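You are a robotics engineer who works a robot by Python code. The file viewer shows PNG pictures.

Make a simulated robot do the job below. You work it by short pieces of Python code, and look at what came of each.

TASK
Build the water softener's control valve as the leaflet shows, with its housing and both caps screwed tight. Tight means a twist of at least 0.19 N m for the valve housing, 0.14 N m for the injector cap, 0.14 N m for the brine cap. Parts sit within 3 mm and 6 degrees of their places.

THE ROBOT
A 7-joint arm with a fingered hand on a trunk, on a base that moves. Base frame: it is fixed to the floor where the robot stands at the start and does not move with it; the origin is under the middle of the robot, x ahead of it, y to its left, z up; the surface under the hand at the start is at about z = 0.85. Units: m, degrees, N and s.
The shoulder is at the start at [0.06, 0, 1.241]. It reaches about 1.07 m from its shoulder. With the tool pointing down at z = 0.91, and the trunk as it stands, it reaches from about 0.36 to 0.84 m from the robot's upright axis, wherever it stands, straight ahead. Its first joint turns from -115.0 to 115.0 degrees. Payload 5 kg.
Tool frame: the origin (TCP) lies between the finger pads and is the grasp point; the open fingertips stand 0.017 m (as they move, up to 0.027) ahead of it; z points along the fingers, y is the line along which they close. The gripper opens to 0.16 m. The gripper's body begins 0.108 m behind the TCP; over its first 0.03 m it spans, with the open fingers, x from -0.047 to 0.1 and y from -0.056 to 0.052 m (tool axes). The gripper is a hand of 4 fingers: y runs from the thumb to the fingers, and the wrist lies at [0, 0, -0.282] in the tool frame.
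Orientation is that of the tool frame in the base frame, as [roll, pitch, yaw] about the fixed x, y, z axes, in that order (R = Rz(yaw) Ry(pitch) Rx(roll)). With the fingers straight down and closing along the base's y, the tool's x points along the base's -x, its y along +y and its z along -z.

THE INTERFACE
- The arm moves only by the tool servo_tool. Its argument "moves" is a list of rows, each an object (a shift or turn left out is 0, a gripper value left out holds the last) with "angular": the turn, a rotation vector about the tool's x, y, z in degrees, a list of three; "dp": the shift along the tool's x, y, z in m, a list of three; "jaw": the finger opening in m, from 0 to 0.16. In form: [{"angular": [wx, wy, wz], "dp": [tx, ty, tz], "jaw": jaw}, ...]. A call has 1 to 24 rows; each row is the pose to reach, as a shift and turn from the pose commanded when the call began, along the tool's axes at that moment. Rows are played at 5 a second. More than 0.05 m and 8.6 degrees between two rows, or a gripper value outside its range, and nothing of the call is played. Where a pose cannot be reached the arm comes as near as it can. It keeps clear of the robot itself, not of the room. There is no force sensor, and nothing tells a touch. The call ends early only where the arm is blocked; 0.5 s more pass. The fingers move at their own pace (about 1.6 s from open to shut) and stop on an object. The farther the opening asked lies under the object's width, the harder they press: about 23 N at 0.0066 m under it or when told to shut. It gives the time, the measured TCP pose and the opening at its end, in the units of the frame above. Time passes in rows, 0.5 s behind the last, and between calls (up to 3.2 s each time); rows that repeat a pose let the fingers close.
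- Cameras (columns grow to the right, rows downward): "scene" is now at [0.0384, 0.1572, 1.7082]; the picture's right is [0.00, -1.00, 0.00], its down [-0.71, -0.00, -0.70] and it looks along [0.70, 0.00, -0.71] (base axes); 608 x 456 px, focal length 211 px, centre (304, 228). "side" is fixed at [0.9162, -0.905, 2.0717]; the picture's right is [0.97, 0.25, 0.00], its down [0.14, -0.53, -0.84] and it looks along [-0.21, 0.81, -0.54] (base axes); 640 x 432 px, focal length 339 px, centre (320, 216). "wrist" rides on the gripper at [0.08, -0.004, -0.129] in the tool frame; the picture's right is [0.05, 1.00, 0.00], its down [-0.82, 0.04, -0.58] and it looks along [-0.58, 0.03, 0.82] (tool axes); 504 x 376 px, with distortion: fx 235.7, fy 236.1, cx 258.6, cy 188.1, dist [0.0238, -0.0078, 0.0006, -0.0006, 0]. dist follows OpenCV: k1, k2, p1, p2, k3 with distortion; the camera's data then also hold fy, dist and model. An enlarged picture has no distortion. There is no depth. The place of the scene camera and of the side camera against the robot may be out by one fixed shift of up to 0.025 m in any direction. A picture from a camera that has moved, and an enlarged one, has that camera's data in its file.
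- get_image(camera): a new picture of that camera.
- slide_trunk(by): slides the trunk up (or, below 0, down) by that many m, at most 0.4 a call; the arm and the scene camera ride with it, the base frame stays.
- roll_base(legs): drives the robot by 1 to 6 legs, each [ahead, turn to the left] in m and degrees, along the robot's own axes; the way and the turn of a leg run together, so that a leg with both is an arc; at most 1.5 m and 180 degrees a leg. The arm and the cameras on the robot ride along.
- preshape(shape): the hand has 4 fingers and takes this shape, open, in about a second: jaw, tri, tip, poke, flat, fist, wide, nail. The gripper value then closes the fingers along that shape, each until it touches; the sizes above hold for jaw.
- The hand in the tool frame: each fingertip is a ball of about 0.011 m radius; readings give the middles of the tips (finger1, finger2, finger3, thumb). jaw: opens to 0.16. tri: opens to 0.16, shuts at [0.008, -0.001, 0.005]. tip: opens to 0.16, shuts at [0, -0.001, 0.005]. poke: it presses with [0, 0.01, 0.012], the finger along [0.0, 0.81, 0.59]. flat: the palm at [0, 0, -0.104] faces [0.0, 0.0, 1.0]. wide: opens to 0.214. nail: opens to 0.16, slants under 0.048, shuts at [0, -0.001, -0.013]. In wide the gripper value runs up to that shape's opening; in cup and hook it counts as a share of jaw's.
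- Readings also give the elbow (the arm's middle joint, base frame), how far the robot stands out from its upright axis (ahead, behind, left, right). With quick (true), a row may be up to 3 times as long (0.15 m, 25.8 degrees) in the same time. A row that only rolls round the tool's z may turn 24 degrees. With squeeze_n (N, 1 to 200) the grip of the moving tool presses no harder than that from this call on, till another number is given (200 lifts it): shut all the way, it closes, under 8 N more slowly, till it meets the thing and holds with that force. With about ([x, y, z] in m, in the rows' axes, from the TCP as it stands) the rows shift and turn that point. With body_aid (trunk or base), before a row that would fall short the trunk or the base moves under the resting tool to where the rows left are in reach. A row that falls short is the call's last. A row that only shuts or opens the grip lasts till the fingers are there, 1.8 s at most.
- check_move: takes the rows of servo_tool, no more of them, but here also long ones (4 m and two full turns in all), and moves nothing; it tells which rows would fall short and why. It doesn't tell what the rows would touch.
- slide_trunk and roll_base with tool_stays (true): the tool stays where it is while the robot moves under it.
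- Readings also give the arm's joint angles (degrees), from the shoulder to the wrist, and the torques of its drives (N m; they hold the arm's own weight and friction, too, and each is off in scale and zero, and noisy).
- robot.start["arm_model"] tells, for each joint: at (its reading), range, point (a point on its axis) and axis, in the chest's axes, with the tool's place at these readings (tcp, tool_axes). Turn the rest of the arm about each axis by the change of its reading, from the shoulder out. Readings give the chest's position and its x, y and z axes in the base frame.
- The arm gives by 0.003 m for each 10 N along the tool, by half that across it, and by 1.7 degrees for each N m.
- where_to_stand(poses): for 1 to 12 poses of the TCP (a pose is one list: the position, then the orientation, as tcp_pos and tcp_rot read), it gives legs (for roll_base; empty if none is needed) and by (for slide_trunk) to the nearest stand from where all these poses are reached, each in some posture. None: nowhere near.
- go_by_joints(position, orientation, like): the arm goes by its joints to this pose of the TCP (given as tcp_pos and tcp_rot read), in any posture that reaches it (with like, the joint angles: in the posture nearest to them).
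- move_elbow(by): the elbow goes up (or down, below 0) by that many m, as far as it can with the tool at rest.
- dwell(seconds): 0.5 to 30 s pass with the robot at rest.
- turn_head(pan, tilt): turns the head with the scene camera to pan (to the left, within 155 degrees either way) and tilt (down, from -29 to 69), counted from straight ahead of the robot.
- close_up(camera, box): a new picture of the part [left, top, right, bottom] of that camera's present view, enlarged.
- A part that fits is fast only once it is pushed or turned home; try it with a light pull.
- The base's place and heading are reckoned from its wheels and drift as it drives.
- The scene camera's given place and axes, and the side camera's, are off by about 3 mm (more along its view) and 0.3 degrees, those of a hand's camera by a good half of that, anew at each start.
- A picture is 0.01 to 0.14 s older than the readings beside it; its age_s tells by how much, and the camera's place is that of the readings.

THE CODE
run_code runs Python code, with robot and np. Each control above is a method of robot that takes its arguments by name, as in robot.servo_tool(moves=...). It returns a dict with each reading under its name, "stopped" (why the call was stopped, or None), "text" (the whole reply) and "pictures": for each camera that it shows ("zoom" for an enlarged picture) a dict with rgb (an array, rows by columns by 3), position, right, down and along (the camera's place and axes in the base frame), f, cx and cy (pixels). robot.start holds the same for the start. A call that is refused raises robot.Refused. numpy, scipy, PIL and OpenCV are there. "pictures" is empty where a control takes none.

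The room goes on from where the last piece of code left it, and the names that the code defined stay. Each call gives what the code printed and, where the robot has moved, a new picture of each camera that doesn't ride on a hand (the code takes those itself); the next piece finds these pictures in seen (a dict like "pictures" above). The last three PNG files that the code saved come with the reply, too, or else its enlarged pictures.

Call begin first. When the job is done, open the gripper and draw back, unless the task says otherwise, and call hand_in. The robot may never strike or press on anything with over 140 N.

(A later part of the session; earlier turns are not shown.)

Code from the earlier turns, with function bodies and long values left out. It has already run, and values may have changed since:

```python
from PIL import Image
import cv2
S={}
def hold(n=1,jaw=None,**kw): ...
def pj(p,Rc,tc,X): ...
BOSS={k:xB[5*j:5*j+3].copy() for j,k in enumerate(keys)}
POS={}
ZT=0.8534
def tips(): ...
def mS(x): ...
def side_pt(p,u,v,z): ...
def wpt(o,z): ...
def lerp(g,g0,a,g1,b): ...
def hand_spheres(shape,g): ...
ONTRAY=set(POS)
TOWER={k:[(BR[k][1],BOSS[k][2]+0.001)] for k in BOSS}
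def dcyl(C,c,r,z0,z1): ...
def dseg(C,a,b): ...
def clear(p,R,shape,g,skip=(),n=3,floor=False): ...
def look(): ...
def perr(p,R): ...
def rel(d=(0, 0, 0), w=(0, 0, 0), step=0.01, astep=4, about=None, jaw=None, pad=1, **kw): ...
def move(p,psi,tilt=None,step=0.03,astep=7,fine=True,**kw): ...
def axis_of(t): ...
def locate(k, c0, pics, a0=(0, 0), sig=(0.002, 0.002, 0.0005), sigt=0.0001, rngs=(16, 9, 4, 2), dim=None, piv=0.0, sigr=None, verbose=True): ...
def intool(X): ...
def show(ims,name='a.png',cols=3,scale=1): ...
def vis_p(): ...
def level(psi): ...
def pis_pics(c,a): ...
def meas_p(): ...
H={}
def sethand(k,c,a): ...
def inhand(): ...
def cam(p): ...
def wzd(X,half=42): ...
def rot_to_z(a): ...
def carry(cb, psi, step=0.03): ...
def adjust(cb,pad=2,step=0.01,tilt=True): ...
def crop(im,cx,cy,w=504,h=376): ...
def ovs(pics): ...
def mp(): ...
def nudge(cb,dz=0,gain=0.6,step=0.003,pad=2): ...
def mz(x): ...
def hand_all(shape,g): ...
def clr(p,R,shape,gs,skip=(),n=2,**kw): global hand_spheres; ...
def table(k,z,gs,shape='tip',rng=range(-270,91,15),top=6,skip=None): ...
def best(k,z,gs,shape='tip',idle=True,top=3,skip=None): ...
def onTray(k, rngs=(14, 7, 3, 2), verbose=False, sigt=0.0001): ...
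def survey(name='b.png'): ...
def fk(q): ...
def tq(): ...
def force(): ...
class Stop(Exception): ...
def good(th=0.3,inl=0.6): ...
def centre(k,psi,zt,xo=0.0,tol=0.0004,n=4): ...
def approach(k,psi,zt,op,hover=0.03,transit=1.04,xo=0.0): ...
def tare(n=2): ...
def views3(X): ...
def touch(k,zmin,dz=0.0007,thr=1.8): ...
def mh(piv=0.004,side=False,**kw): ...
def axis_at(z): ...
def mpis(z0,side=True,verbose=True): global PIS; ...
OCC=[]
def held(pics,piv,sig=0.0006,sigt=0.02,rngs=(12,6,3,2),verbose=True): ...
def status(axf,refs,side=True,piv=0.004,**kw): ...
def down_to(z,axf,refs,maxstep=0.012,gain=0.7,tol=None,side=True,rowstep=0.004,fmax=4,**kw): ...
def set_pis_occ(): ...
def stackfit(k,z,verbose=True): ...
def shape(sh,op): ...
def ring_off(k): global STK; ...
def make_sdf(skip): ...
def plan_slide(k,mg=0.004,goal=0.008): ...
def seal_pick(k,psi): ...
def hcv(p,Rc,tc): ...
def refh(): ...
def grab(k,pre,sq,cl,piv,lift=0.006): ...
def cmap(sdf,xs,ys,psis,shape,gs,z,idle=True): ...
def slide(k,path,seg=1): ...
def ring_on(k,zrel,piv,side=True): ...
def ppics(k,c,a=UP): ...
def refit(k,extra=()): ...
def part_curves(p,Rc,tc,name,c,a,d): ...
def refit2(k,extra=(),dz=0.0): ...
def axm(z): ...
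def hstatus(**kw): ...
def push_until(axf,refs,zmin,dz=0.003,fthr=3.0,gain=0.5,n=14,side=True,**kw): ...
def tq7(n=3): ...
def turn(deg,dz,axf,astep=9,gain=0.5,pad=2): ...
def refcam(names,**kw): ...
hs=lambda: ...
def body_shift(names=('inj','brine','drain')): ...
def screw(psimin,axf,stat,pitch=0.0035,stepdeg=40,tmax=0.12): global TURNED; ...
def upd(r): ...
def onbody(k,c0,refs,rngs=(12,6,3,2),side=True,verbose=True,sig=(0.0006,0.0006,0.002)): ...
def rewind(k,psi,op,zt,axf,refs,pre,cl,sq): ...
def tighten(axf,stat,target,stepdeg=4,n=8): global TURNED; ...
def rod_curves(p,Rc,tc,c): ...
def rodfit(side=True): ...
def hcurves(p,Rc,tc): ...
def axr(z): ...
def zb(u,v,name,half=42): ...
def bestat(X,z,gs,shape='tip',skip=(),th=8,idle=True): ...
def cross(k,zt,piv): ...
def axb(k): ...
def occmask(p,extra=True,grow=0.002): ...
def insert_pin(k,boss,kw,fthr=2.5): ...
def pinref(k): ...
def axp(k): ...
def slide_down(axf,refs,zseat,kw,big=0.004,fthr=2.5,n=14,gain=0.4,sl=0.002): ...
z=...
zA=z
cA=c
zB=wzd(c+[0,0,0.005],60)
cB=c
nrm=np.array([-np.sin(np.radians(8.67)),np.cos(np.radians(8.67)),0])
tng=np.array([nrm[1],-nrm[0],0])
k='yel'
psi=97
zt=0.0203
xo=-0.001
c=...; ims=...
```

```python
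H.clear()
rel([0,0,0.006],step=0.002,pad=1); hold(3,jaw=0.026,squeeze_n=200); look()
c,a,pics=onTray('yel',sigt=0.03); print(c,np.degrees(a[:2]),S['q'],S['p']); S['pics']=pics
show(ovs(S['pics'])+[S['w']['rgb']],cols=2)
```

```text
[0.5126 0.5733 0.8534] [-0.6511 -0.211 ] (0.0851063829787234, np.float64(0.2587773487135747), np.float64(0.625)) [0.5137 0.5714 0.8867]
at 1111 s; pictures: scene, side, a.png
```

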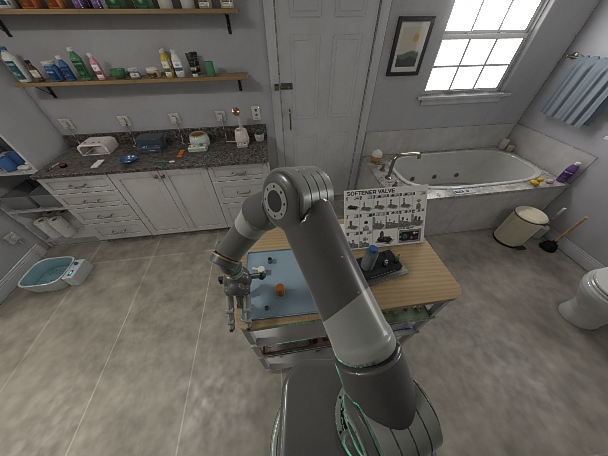

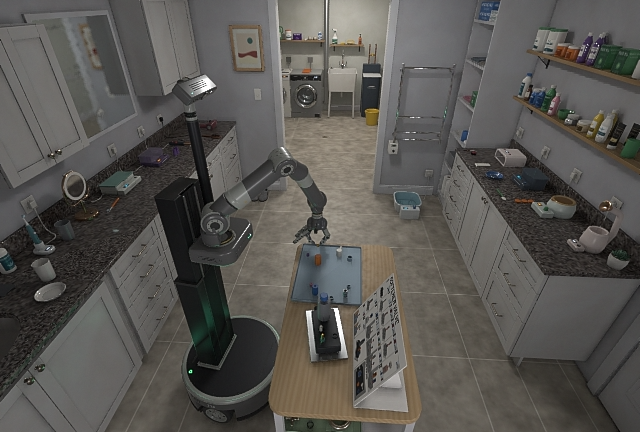

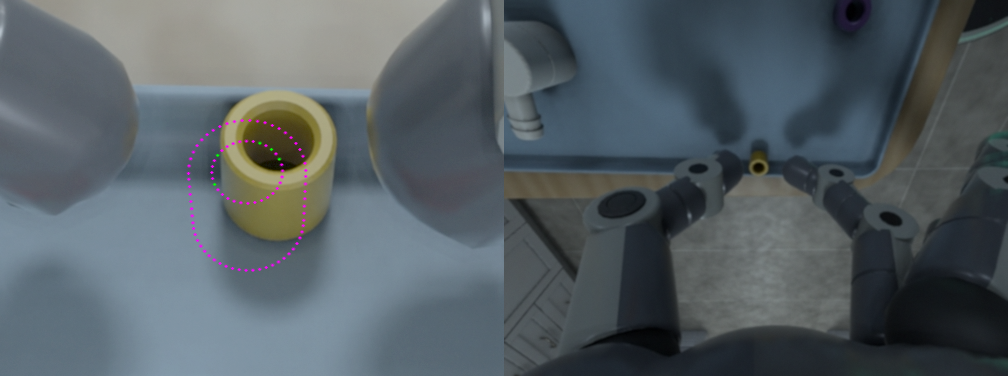

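```python
k='yel'; psi=97
g=POS[k]+nrm*0.0035+tng*0.0035
pics=ppics(k,g)
for p in pics: p['occ']=occmask(p,False,0.0)
c,a=locate(k,g,pics,sig=(0.003,0.003,0.0006),sigt=0.01,rngs=(24,12,6,3,2),sigr=1e-5); ims=ovs(pics)
print('moved',np.round([(c-POS[k])@nrm*1000,(c-POS[k])@tng*1000],1))
good(); POS[k]=np.r_[c[:2],ZT]
rel([0,0,0.05],step=0.01,pad=0)
move(np.r_[POS[k][:2],1.04],psi,fine=False); shape('nail',0.026); hold(2)
try:
    c,a,pics=approach(k,psi,0.0092,0.026,hover=0.025,transit=1.03)
except Stop as e: print('STOP',e)
show(ims+ovs(S['pics'])+[S['w']['rgb']],cols=3)
```

```text
yel c [0.5156 0.5774 0.8546] tilt [-0.07  0.3 ] dr 0.00 q [0.84 0.43 0.9 ] sd [0.05 0.19 0.36] [0.28 0.31]
moved [3.3 2.8]
at [0.515  0.5792 1.0386] err [ 0.5 -1.8  1.4] [-0.1  -0.25 -0.01] q [-19.8, 33.9, 33.0, 102.9, -38.5, 58.6, -137.5]
at [0.5169 0.5769 1.0299] err [-1.3  0.4  0.1] [ 0.48 -0.27  0.05] q [-20.3, 34.7, 32.4, 102.9, -39.1, 58.2, -136.8]
high [0.4 0.4 0.4] [0.84 0.23 0.94]
at [0.5152 0.5771 0.8878] err [ 0.4  0.3 -0.2] [0.05 0.1  0.02] q [-25.5, 48.6, 25.4, 103.7, -44.5, 41.2, -124.1]
hover [0.  0.5 1.1] [0.81 0.38 0.96]
 e [-0.43 -0.37 -4.54] lev [ 0.05  0.19 -0.02] q [0.85 0.4  0.91] F [-0.2 -0.1  0.8]
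 e [-0.42 -0.82 -0.62] lev [-0.01  0.06 -0.01] q [0.76 0.31 0.96] F [-0.2  0.4 -0.8]
 e [-0.66  0.38 -1.16] lev [ 0.12  0.08 -0.01] q [0.77 0.47 0.88] F [-0.4 -0.1  0. ]
 e [0.27 0.19 0.21] lev [0.07 0.13 0.09] q [0.7  0.37 0.92] F [-0.6  0.7 -0.7]
at 1126 s; pictures: scene, side, a.png
```

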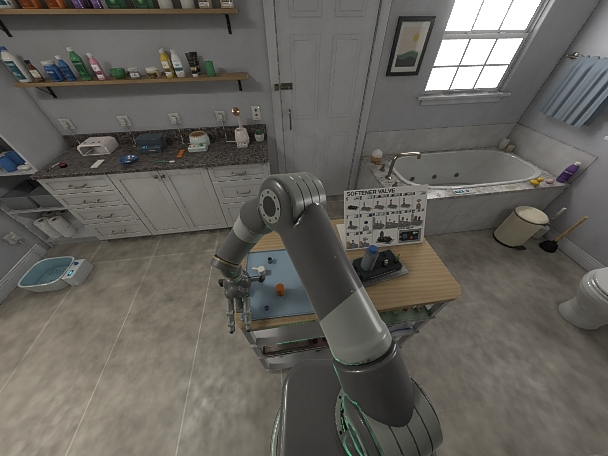

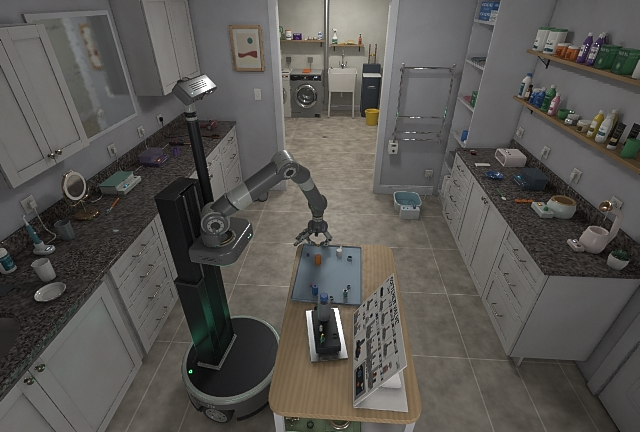

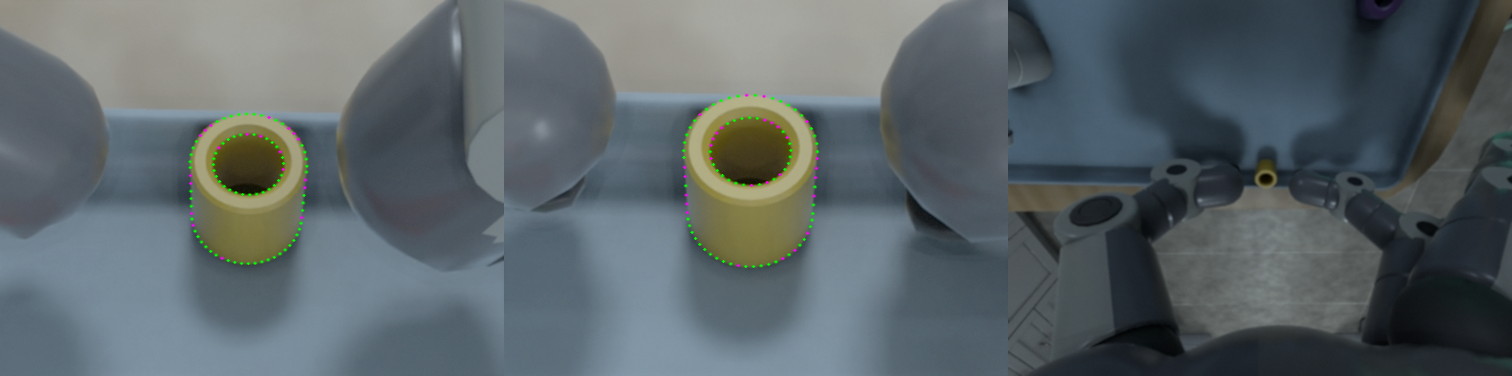

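```python
ims=[]
hold(3,jaw=0.014); look(); print(tips(),np.round(force(),1)); c,a,pics=onTray(k,sigt=0.03); print(np.round(intool(c)*1000,1),np.round(np.degrees(a[:2]),1),np.round(S['q'],2)); ims+=ovs(pics)
hold(3,jaw=0.0095); look(); print(tips(),np.round(force(),1)); c,a,pics=onTray(k,sigt=0.03); print(np.round(intool(c)*1000,1),np.round(np.degrees(a[:2]),1),np.round(S['q'],2)); ims+=ovs(pics)
show(ims,cols=2)
```

```text
gap 0.0131 f2 [ 0.0003  0.0169 -0.0125] th [ 0.0003 -0.0197 -0.0145] idle [0.1248 0.1225] [-1.   0.1  1.3]
[-0.4 -3.4  9. ] [-0.4  0.2] [0.64 0.3  0.87]
gap 0.0096 f2 [ 0.0004  0.016  -0.0109] th [-0.0003 -0.0167 -0.0141] idle [0.1228 0.1225] [-0.5  0.4 -0.4]
[-0.3 -0.8  9.1] [0.2 0.2] [0.63 0.29 0.92]
at 1129 s; pictures: scene, side, a.png
```

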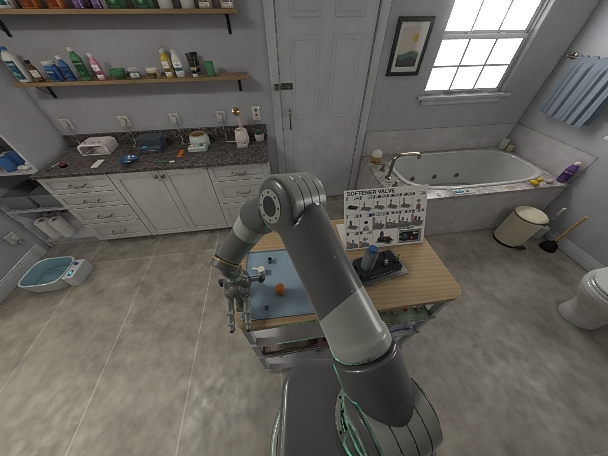

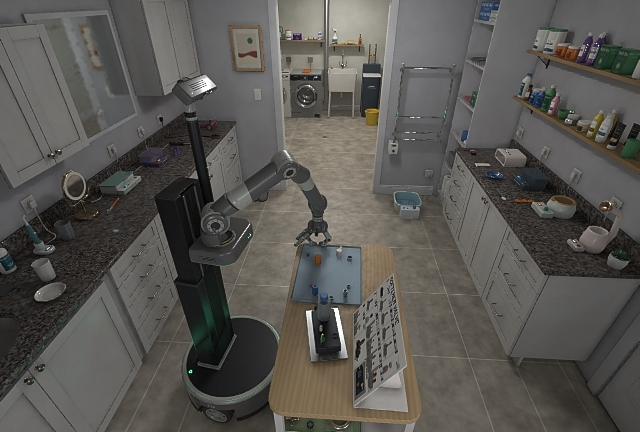

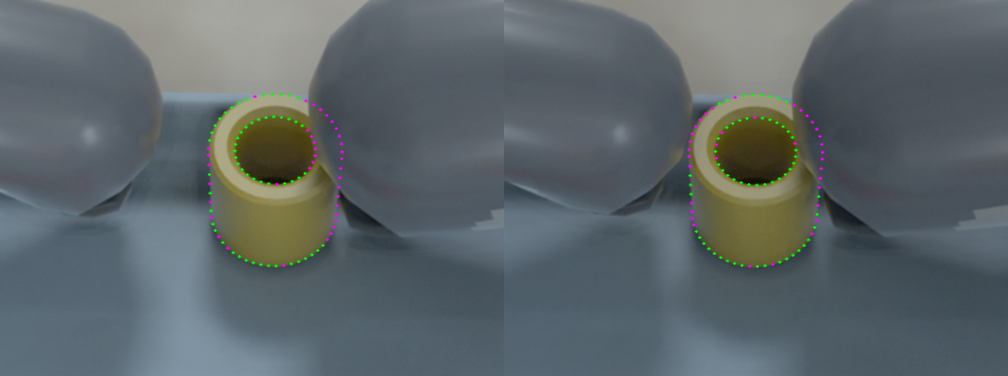

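```python
try:
    grab('yel',None,5,0.0,0.010,lift=0.004); ims=S['g_ims']
    hold(5); look(); c,a=mh(0.010,sig=0.0008,sigt=0.05)
except Stop as e: print('STOP',e)
show(S['g_ims']+ovs(S['pics'])+[S['w']['rgb']],cols=2)
```

```text
closed gap 0.0045 f2 [-0.0001  0.0134 -0.0111] th [-0.0006 -0.0159 -0.0127] idle [0.1096 0.1009] [ 0.1  0.7 -0.6]
  on tray: hand [-0.4 -0.3  9.5] [-0.2 -1.2] [0.45 0.15 0.86]
yel c [0.5151 0.5769 0.8589] tilt [2.3  0.73] dr 0.01 q [0.41 0.28 0.87] sd [0.07 0.31 0.52] [0.35 0.37]
   hand c [ 0.08 -0.1   9.02] a [-0.35 -2.43] gap 0.0042 f2 [-0.0001  0.0134 -0.0111] th [-0.0006 -0.0159 -0.0127] idle [0.1096 0.1009]
yel c [0.5152 0.5766 0.8595] tilt [2.09 0.57] dr -0.00 q [0.48 0.21 0.96] sd [0.06 0.29 0.47] [0.34 0.34]
   hand c [ 0.38 -0.15  8.48] a [-0.22 -2.2 ] gap 0.0042 f2 [-0.0001  0.0134 -0.0111] th [-0.0006 -0.0159 -0.0127] idle [0.1096 0.1003]
at 1134 s; pictures: scene, side, a.png
```

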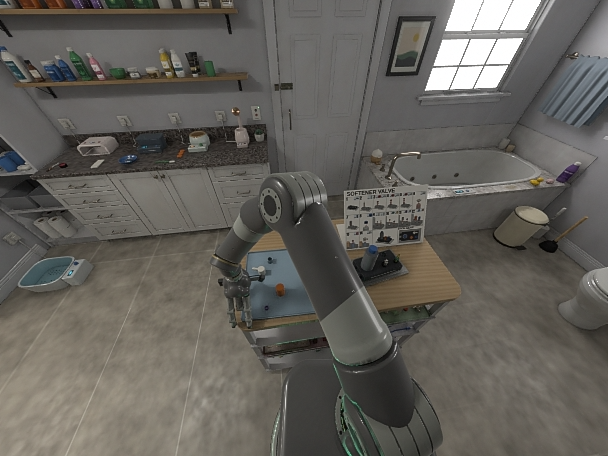

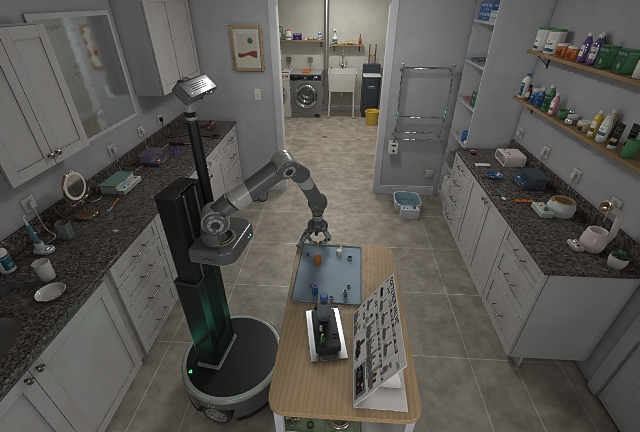

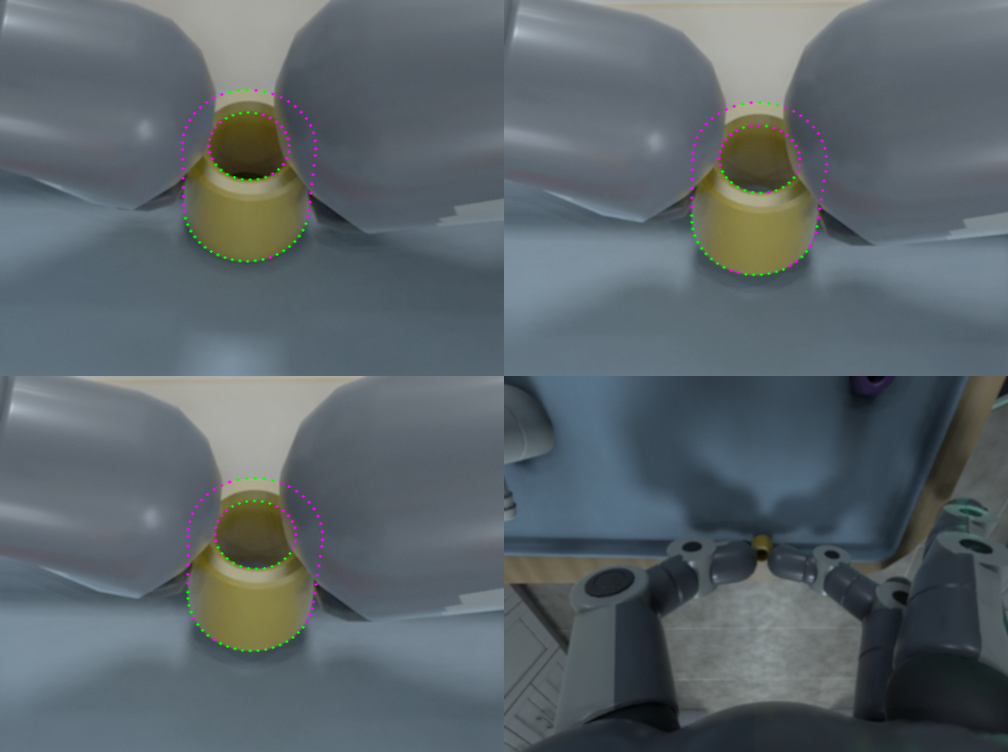

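```python
ky=dict(piv=0.008,sig=0.0003,sigt=0.012)
RT=['throat','drain']
try:
    rel([0,0,0.006],step=0.003,pad=0); rel(-nrm*0.012,step=0.004,pad=10); h0=H['a'].copy()
    c,a=mh(0.010,sig=0.0006,sigt=0.05); good(0.2,0.6)
    if np.degrees(np.linalg.norm(H['a']-h0))>2.5: raise Stop('creep')
    ONTRAY.discard('yel')
    rel([0,0,0.07],step=0.012,pad=0)
    move(np.r_[0.56,0.48,1.08],0,fine=False)
    c,a=mh(0.010,sig=0.0006,sigt=0.05); good(0.15,0.55)
    carry(np.r_[BOSS['inj'][:2]+[0.004,-0.010],1.065],-62)
    c,a=mh(0.010,sig=0.0006,sigt=0.04); good(0.15,0.55)
    carry(np.r_[BOSS['inj'][:2],0.958],-62,step=0.015)
    tare(2)
    c,a,e,slip,rot,F=status(axp('throat'),RT,**ky)
except Stop as e: print('STOP',e)
show(ovs(S['pics'])+S['ovr']+[S['w']['rgb']],cols=3)
```

```text
yel c [0.5169 0.5653 0.8651] tilt [-4.7  -0.22] dr -0.00 q [0.36 0.24 0.94] sd [0.06 0.25 0.4 ] [0.42 0.44]
   hand c [ 0.43 -0.79  8.4 ] a [-0.29  4.49] gap 0.0042 f2 [-0.0001  0.0134 -0.0111] th [ 0.0003 -0.0152 -0.0138] idle [0.1096 0.1003]
STOP creep
at 1138 s; pictures: scene, side, a.png
```

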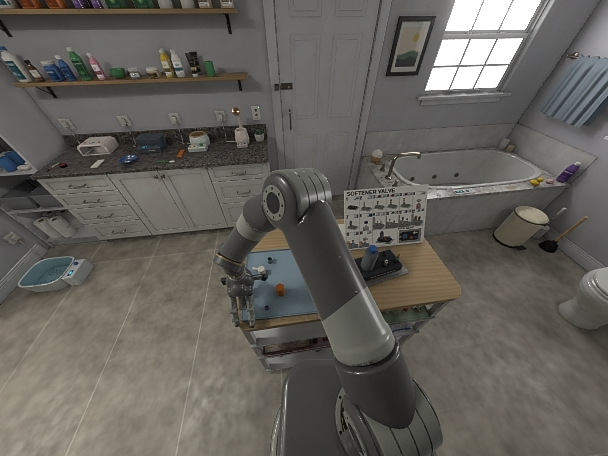

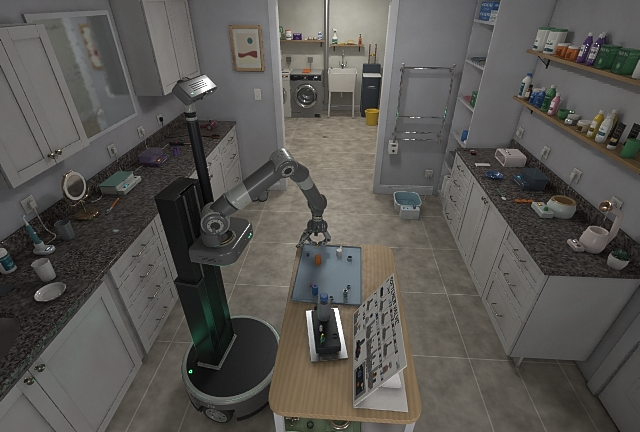

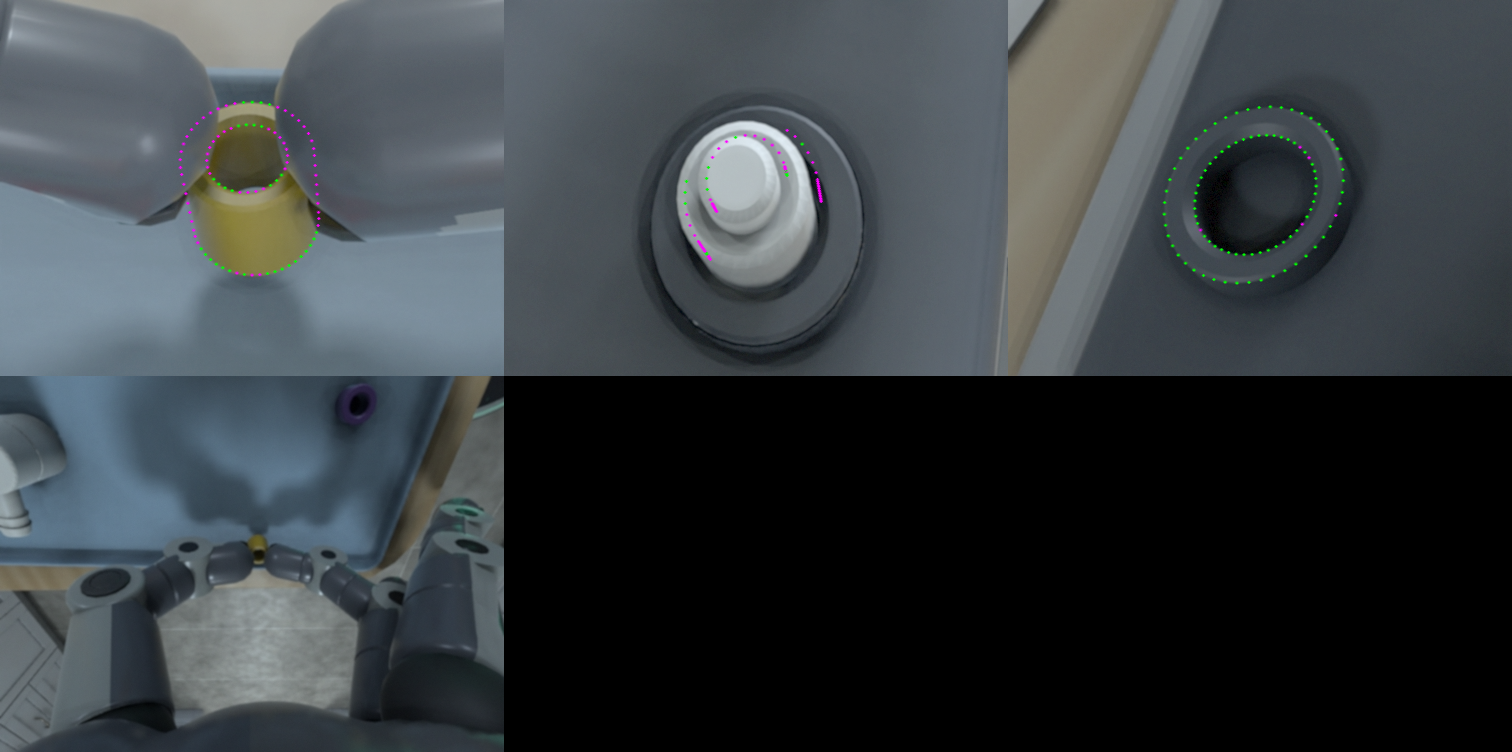

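```python
rel([0,0,-0.008],step=0.003,pad=2); ims=[]
for i in range(5):
    c,a=mh(0.010,sig=0.0006,sigt=0.05,verbose=False); print(S['r']['t'],np.round(c,4)); ims+=ovs(S['pics'])
    if i<4:
        rel([0.004*(-1)**i,0,0],[0,0,6*(-1)**i],pad=8)
show(ims,cols=3)
```

```text
hand c [ 0.66 -0.66  8.02] a [-1.17  2.07] gap 0.0048 f2 [-0.0001  0.0134 -0.0111] th [ 0.     -0.0161 -0.0135] idle [0.1096 0.1003]
1138.6 [0.5169 0.566  0.8575]
   hand c [ 0.79 -0.62  7.77] a [-0.91  1.58] gap 0.0048 f2 [-0.0001  0.0134 -0.0111] th [ 0.     -0.0161 -0.0135] idle [0.1096 0.1003]
1140.7 [0.5212 0.5651 0.8578]
   hand c [ 0.87 -0.64  7.6 ] a [-0.74  1.63] gap 0.0048 f2 [-0.0001  0.0134 -0.0111] th [ 0.     -0.0161 -0.0135] idle [0.1096 0.1003]
1142.8 [0.5179 0.5652 0.8573]
   hand c [ 0.94 -0.64  7.5 ] a [-0.78  1.54] gap 0.0048 f2 [-0.0001  0.0134 -0.0111] th [ 0.     -0.0161 -0.0135] idle [0.1096 0.0999]
1144.9 [0.5218 0.5659 0.8573]
   hand c [ 0.96 -0.65  7.44] a [-0.7   1.57] gap 0.0048 f2 [-0.0001  0.0134 -0.0111] th [ 0.     -0.0161 -0.0135] idle [0.1096 0.0999]
1147.0 [0.5163 0.5643 0.8565]
at 1147 s; pictures: scene, side, a.png
```

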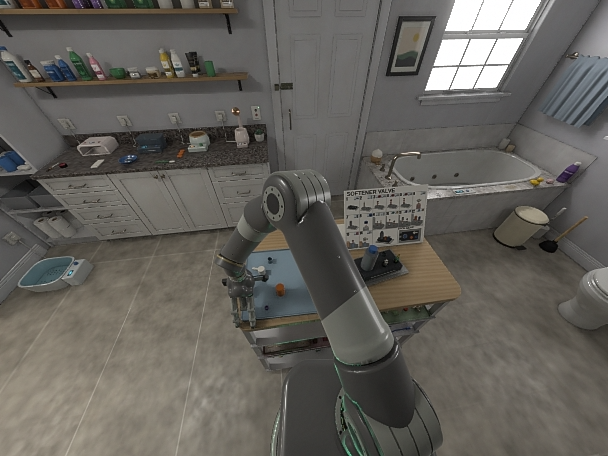

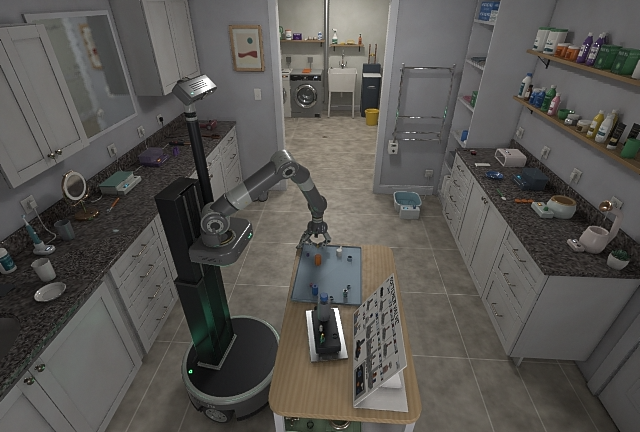

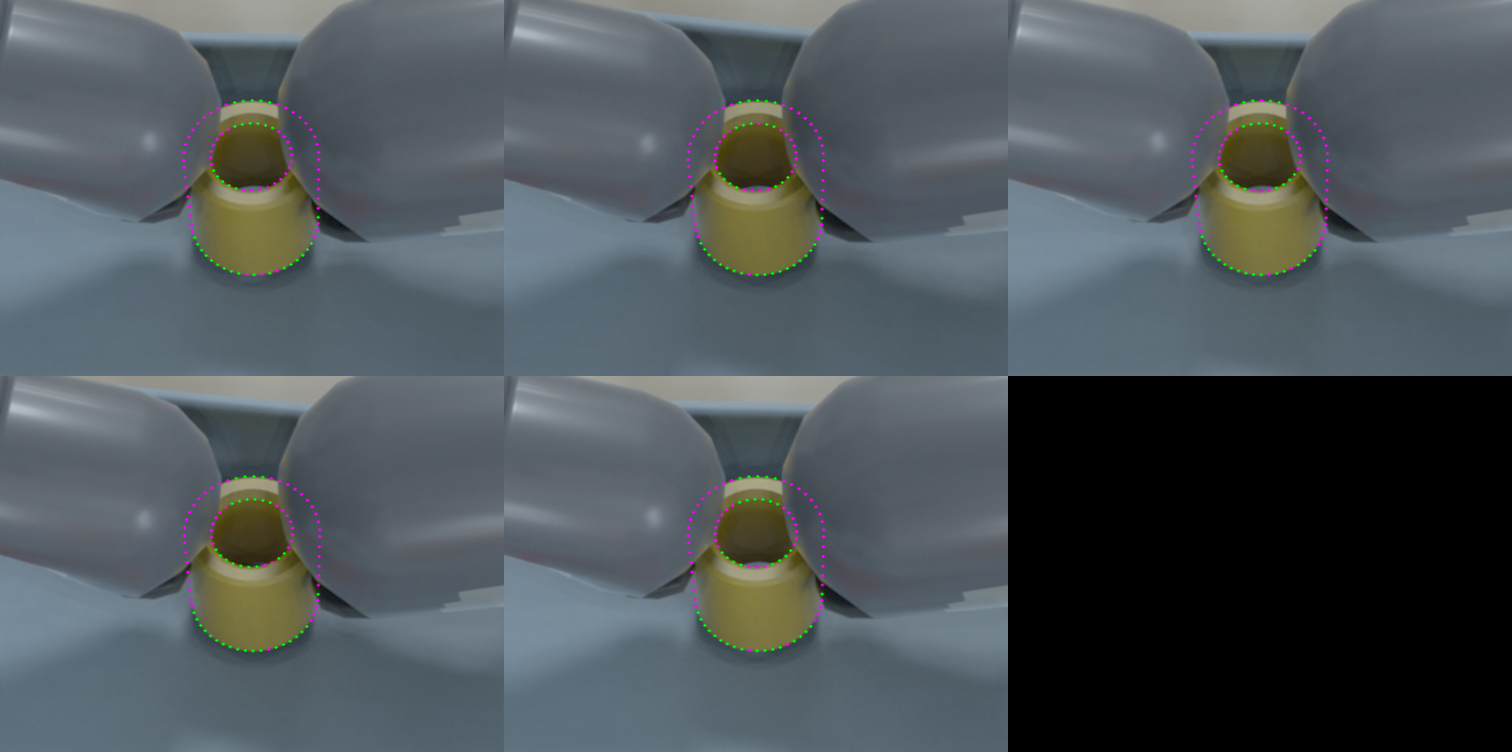

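```python
H['c']=np.array([-0.0001,-0.00065,0.0091])
try:
    ONTRAY.discard('yel')
    rel([0,0,0.08],step=0.012,pad=0)
    move(np.r_[0.56,0.48,1.08],0,fine=False)
    c,a=mh(0.010,sig=0.0002,sigt=0.05); good(0.15,0.55)
    carry(np.r_[BOSS['inj'][:2]+[0.004,-0.010],1.065],-62)
    c,a=mh(0.010,sig=0.0002,sigt=0.04); good(0.15,0.55)
    carry(np.r_[BOSS['inj'][:2],0.958],-62,step=0.015)
    tare(2)
    c,a,e,slip,rot,F=status(axp('throat'),RT,**ky)
except Stop as e: print('STOP',e)
show(ovs(S['pics'])+S['ovr']+[S['w']['rgb']],cols=3)
```

```text
at [0.5598 0.4788 1.0801] err [ 0.2  1.2 -0.1] [ 0.08 -0.05 -0.11] q [-24.0, 22.4, 12.4, 108.1, -21.9, 58.5, -64.3]
yel c [0.5599 0.4782 1.071 ] tilt [0.79 1.49] dr -0.05 q [0.36 0.12 0.97] sd [0.11 0.05 0.17] [0.52 0.43]
   hand c [-0.08 -0.61  9.16] a [-0.74  1.4 ] gap 0.0051 f2 [-0.0001  0.0134 -0.0111] th [ 0.     -0.0161 -0.0135] idle [0.1096 0.1003]
at [ 0.6905 -0.037   1.0722] err [ 0.7 -0.4  1.9] [ 0.03 -0.01  0.32] q [15.7, 31.3, -10.9, 95.1, -8.8, 61.9, -72.1]
yel c [ 0.6904 -0.0372  1.0631] tilt [-0.25 -0.57] dr -0.02 q [0.39 0.24 0.95] sd [0.07 0.09 0.17] [0.38 0.45]
   hand c [-0.08 -0.44  9.11] a [-1.15  0.89] gap 0.0051 f2 [-0.0001  0.0134 -0.0111] th [ 0.     -0.0161 -0.0135] idle [0.1096 0.1003]
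at [ 0.6872 -0.0266  0.9681] err [-0.1 -0.7 -1. ] [-0.09  0.27 -0.18] q [16.1, 39.4, -8.9, 99.0, -3.5, 47.4, -68.2]
z 0.9590 e [ 0.61 -0.51] tilt [ 0.1 -0.2] hand [-0.2 -0.6  9.4] [-1.4  1.1] F [-0.4  0.4  0. ] q [0.31 0.23 0.76] [0.5  0.28 0.81]
at 1159 s; pictures: scene, side, a.png
```

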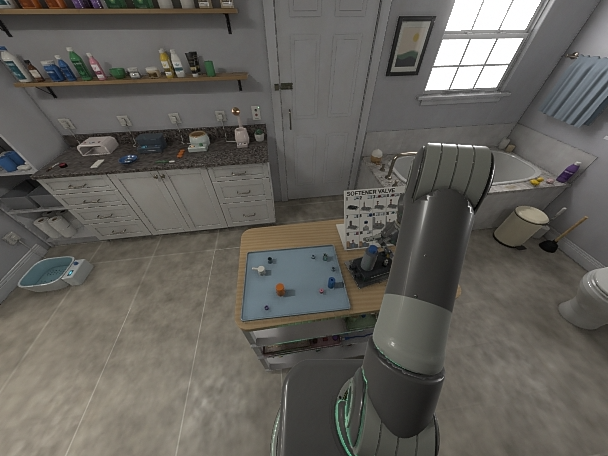

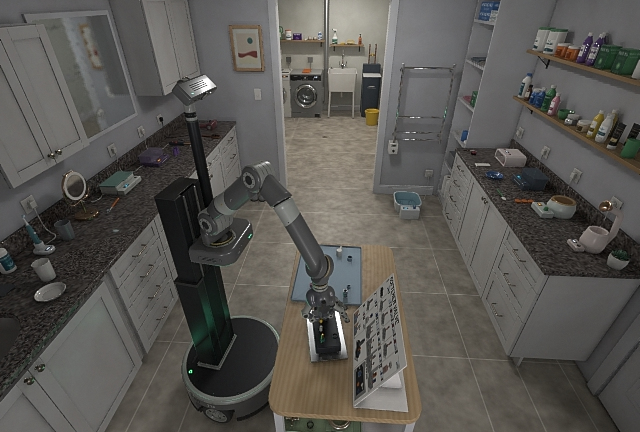

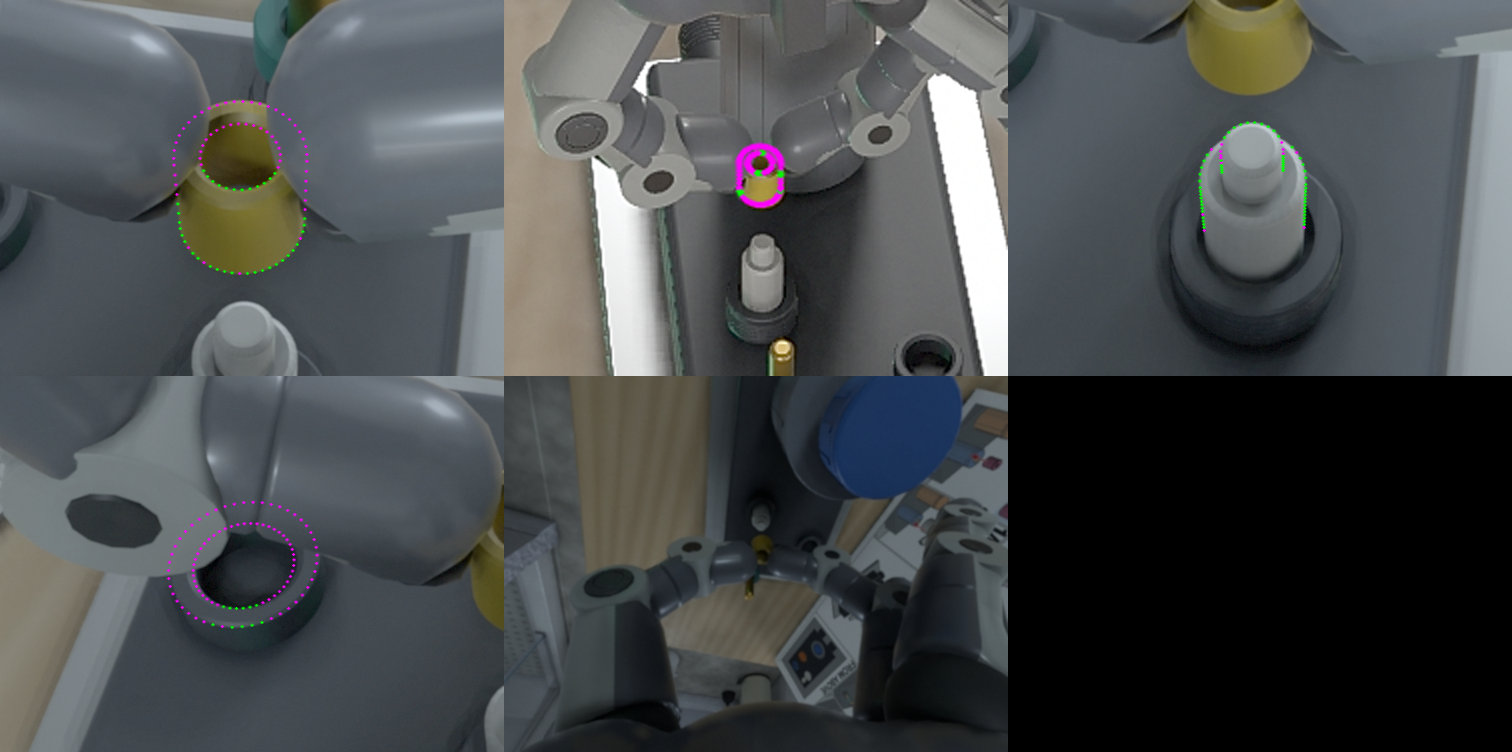

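```python
ky=dict(piv=0.006,sig=0.0002,sigt=0.01); RT=['throat','inj','drain']
try:
    down_to(0.9352,axp('throat'),RT,maxstep=0.011,tol=0.0004,**ky); ims=ovs(S['pics'])
    tare(3)
    print(slide_down(axp('throat'),RT,0.9244,ky,big=0.002,fthr=2.2,n=12,sl=0.0012))
except Stop as e: print('STOP',e)
show(ims+ovs(S['pics'])+S['ovr'][:2],cols=2)
```

```text
z 0.9469 e [0.04 0.21] tilt [ 0.5 -0.3] hand [-0.3 -0.6  9.5] [-1.6  1.5] F [-0.4  0.   1.7] q [0.38 0.54 0.68] [0.34 0.36 0.8 ]
z 0.9355 e [-0.22  0.34] tilt [ 1.  -0.3] hand [-0.3 -0.5  9.6] [-1.8  1.8] F [ 0.1 -0.2 -0.4] q [0.3  0.42 0.79] [0.23 0.39 0.72]
z 0.9350 e [ 0.36 -0.62] tilt [0.6 0.2] hand [-0.4 -0.6  9.7] [-1.9  2. ] F [ 0.6 -0.2 -0.6] q [0.24 0.5  0.76] [0.24 0.36 0.7 ]
z 0.9350 e [ 0.32 -0.63] tilt [0.8 0.2] hand [-0.4 -0.6  9.8] [-2.   2.2] F [-0.2 -0.1  0.9] q [0.26 0.36 0.8 ] [0.27 0.45 0.67]
z 0.9351 e [-0.07  0.25] tilt [0.9 0.3] hand [-0.4 -0.6  9.9] [-1.9  2.4] F [ 0.  -0.2  0.1] q [0.32 0.29 0.85] [0.22 0.46 0.77]
z 0.9338 e [-0.36  1.63] tilt [1.  0.7] hand [-0.5 -0.6  9.9] [-1.7  2.6] F [ 0.4 -0.  -0.9] q [0.37 0.39 0.78] [0.25 0.3  0.77]
z 0.9328 e [-0.89  1.23] tilt [1.3 1.1] hand [-0.6 -0.6 10.1] [-1.5  3. ] F [ 0.5 -0.2 -0.2] q [0.31 0.37 0.74] [0.25 0.49 0.78]
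z 0.9304 e [-0.47 -0.19] tilt [1.8 1.3] hand [-0.5 -0.6 10.2] [-1.5  3.5] F [ 0.5 -0.2 -1. ] q [0.35 0.43 0.82] [0.22 0.38 0.81]
z 0.9272 e [ 0.15 -0.32] tilt [1.7 1. ] hand [-0.5 -0.3 10.5] [-1.6  3.3] F [ 0.5  0.3 -0.6] q [0.28 0.54 0.74] [0.19 0.38 0.66]
z 0.9268 e [-0.81 -0.16] tilt [1.6 0.8] hand [-0.7 -0.2 10.6] [-1.9  3.2] F [ 0.3  0.  -0.4] q [0.29 0.58 0.76] [0.19 0.46 0.7 ]
z 0.9260 e [0.25 0.25] tilt [1.8 0.6] hand [-0.7 -0.3 10.5] [-2.2  3.1] F [-0.2 -0.   0.2] q [0.35 0.54 0.83] [0.2  0.59 0.67]
z 0.9246 e [0.41 0.67] tilt [1.5 0.5] hand [-0.6 -0.3 10.4] [-2.2  2.8] F [0.4 0.5 1.9] q [0.32 0.58 0.69] [0.2  0.49 0.62]
z 0.9245 e [0.13 0.64] tilt [0.8 0.1] hand [-0.6 -0.3 10.2] [-2.2  2.1] F [ 0.3 -0.2  3. ] q [0.32 0.69 0.7 ] [0.17 0.44 0.7 ]
force
at 1171 s; pictures: scene, side, a.png
```

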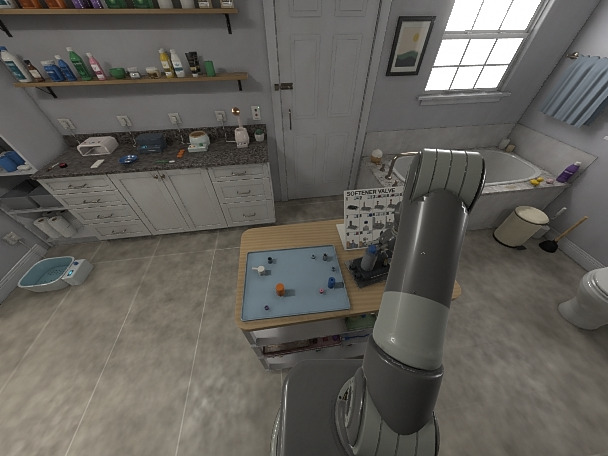

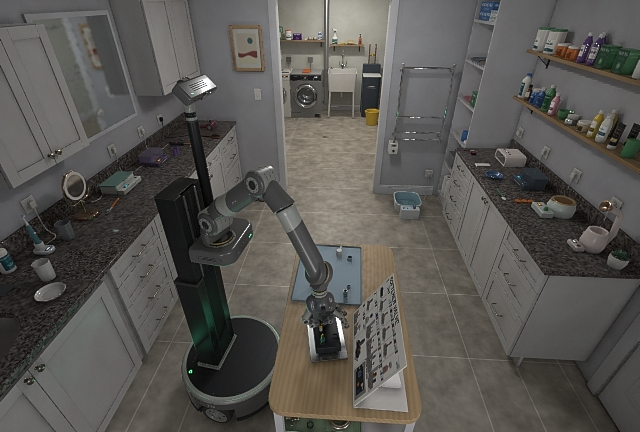

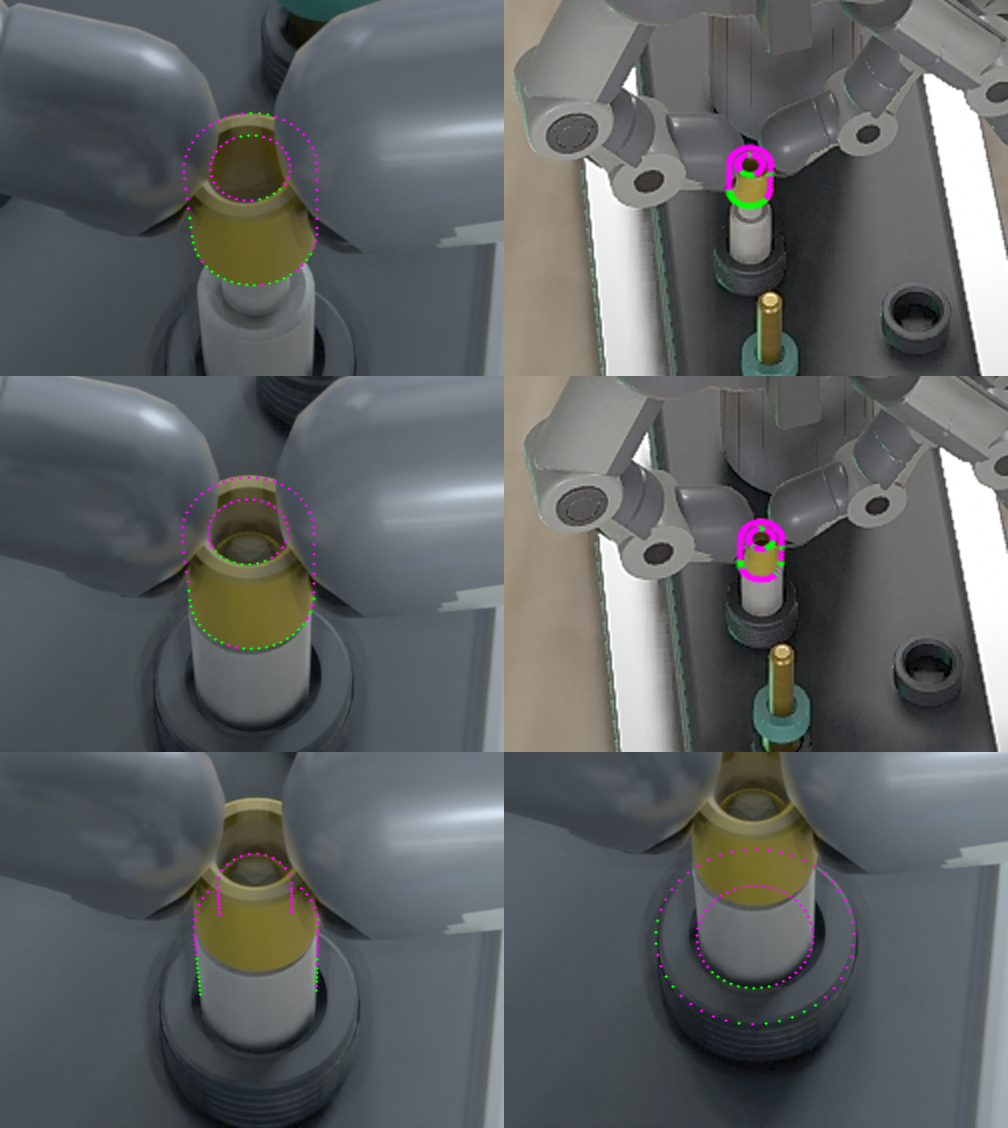

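```python
rel([0,0,0.0008],pad=1)
hold(4,jaw=0.026,squeeze_n=200); H.clear(); look(); print(tips(),np.round(force(),1))
rel([0,0,0.030],step=0.005,pad=2); print(S['p'],np.round(force(),1)); OCC.clear()
c,a=onbody('yel',np.r_[BOSS['inj'][:2],0.9244],['inj','drain','brass']); YEL=c
ims=ovs(S['pics'])
TOWER['inj']=[(0.0123,0.9065),(0.0071,0.9385)]
rel([0,0,0.11],step=0.015,pad=1)
best('pur',ZT+0.009,(0.028,0.006),'nail',idle=True,top=0)
show(ims,cols=2)
```

```text
gap 0.0251 f2 [-0.0003  0.0236 -0.0103] th [-0.0002 -0.0256 -0.0137] idle [0.1245 0.1167] [ 0.2 -0.6 -0.1]
[ 0.6868 -0.0281  0.964 ] [-0.6  0.   0.6]
yel c [ 0.6866 -0.0276  0.9252] tilt [-0.01 -0.05] dr 0.05 q [0.87 0.47 0.77] sd [0.07 0.08 0.14] [0.32 0.36]
pur nail idle-in -230: 6 rim/f20 | -195: 9 rim/f3in | -165: 1 orange/f1in | -55: 4 rim/th0
at 1178 s; pictures: scene, side, a.png
```

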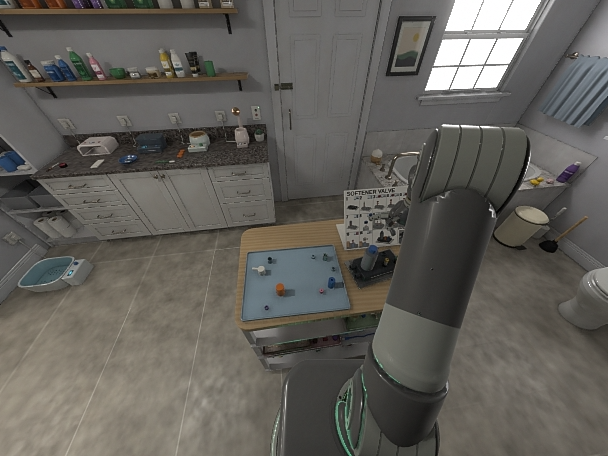

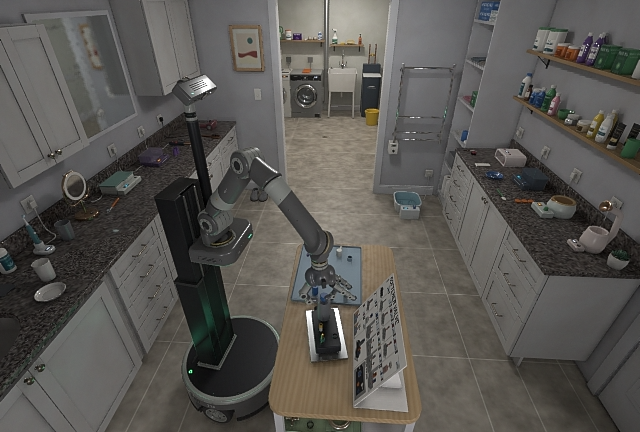

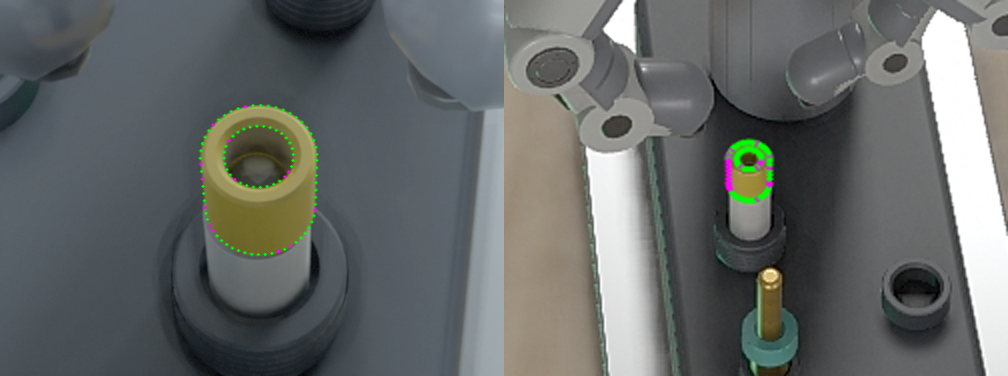

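```python
k='pur'; psi=-195
try:
    c,a,pics=approach(k,psi,0.0090,0.028,hover=0.03,transit=1.07)
except Stop as e: print('STOP',e)
show(ovs(S['pics'])+[S['w']['rgb']],cols=2)
```

```text
at [0.4819 0.4832 1.071 ] err [ 1.  -1.6 -1. ] [-0.23  0.36  0.08] q [-60.4, 16.7, -22.3, 119.2, -5.1, 52.8, 125.8]
high [ 0.  -1.1 -0.2] [0.87 0.21 0.98]
at [0.4831 0.4805 0.8941] err [-0.2  1.1 -1.7] [-0.05  0.   -0.05] q [-51.9, 38.1, -13.3, 120.8, 14.1, 27.0, 122.0]
hover [-0.7 -0.1  1.3] [0.85 0.34 0.9 ]
 e [ 1.51 -0.3  -4.53] lev [0.02 0.01 0.02] q [0.73 0.37 0.78] F [-0.4  0.2  0.1]
 e [-0.23  0.14 -1.22] lev [-0.05  0.11  0.01] q [0.72 0.51 0.79] F [-0.   1.5 -1.2]
 e [-0.18  0.02 -1.17] lev [-0.04  0.11  0.01] q [0.79 0.38 0.73] F [-0.1  0.6 -0.5]
 e [-0.05 -0.39  1.02] lev [ 0.03  0.02 -0.  ] q [0.73 0.36 0.81] F [ 0.5  0.6 -0.5]
at 1190 s; pictures: scene, side, a.png
```

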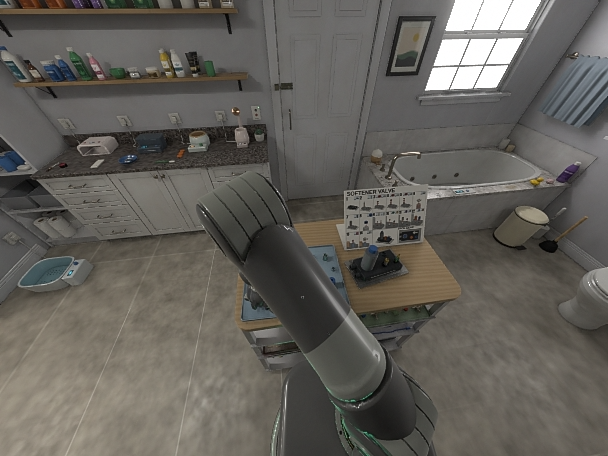

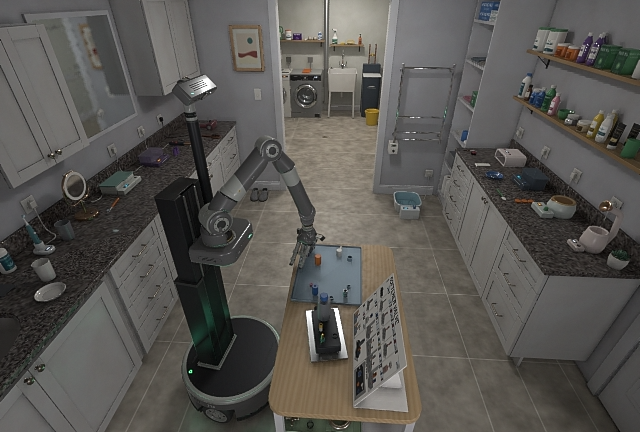

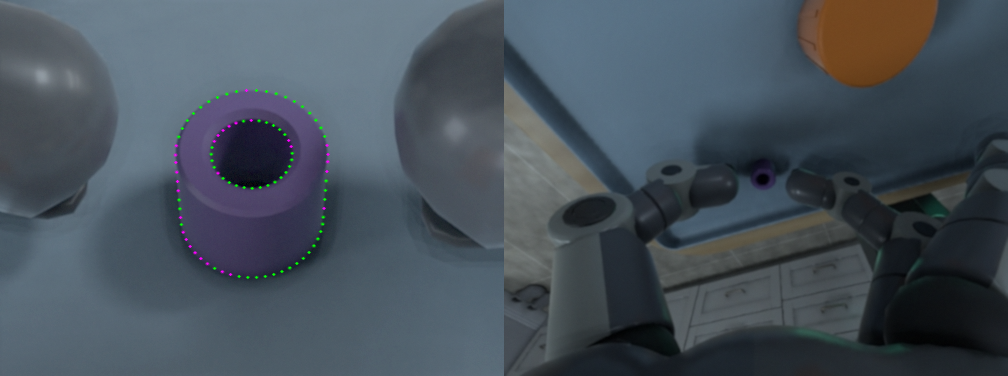

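```python
try:
    rel([0,0,0.0006],pad=1)
    hold(2,jaw=0.023); hold(2,jaw=0.019); hold(2,jaw=0.015)
    grab('pur',None,5,0.0,0.010,lift=0.004); ims=S['g_ims']; h0=H['c'].copy()
    for i in range(2):
        rel([0.003*(-1)**i,0,0],pad=7); c,a=mh(0.010,sig=0.0003,sigt=0.05,verbose=False)
except Stop as e: print('STOP',e)
show(S['g_ims']+ovs(S['pics'])+[S['w']['rgb']],cols=2)
```

```text
closed gap 0.0070 f2 [-0.0002  0.0149 -0.0108] th [-0.0001 -0.017  -0.0129] idle [0.1012 0.1098] [ 0.3 -0.3  0.8]
  on tray: hand [ 1.  -0.3  9.5] [-0.6 -0.4] [0.55 0.34 0.83]
pur c [0.4839 0.4808 0.8568] tilt [-2.93  1.34] dr -0.01 q [0.47 0.2  0.89] sd [0.27 0.07 0.43] [0.62 0.4 ]
   hand c [ 1.32 -0.32  9.38] a [-3.08 -0.49] gap 0.0070 f2 [-0.0002  0.0149 -0.0108] th [-0.0001 -0.017  -0.0129] idle [0.1008 0.1109]
   hand c [ 1.32 -0.33  9.38] a [-3.04 -0.38] gap 0.0070 f2 [-0.0002  0.0149 -0.0108] th [-0.0001 -0.017  -0.0129] idle [0.1008 0.1109]
   hand c [ 1.38 -0.36  9.42] a [-3.75 -0.3 ] gap 0.0070 f2 [-0.0002  0.0149 -0.0108] th [-0.0001 -0.017  -0.0129] idle [0.1008 0.1109]
at 1200 s; pictures: scene, side, a.png
```

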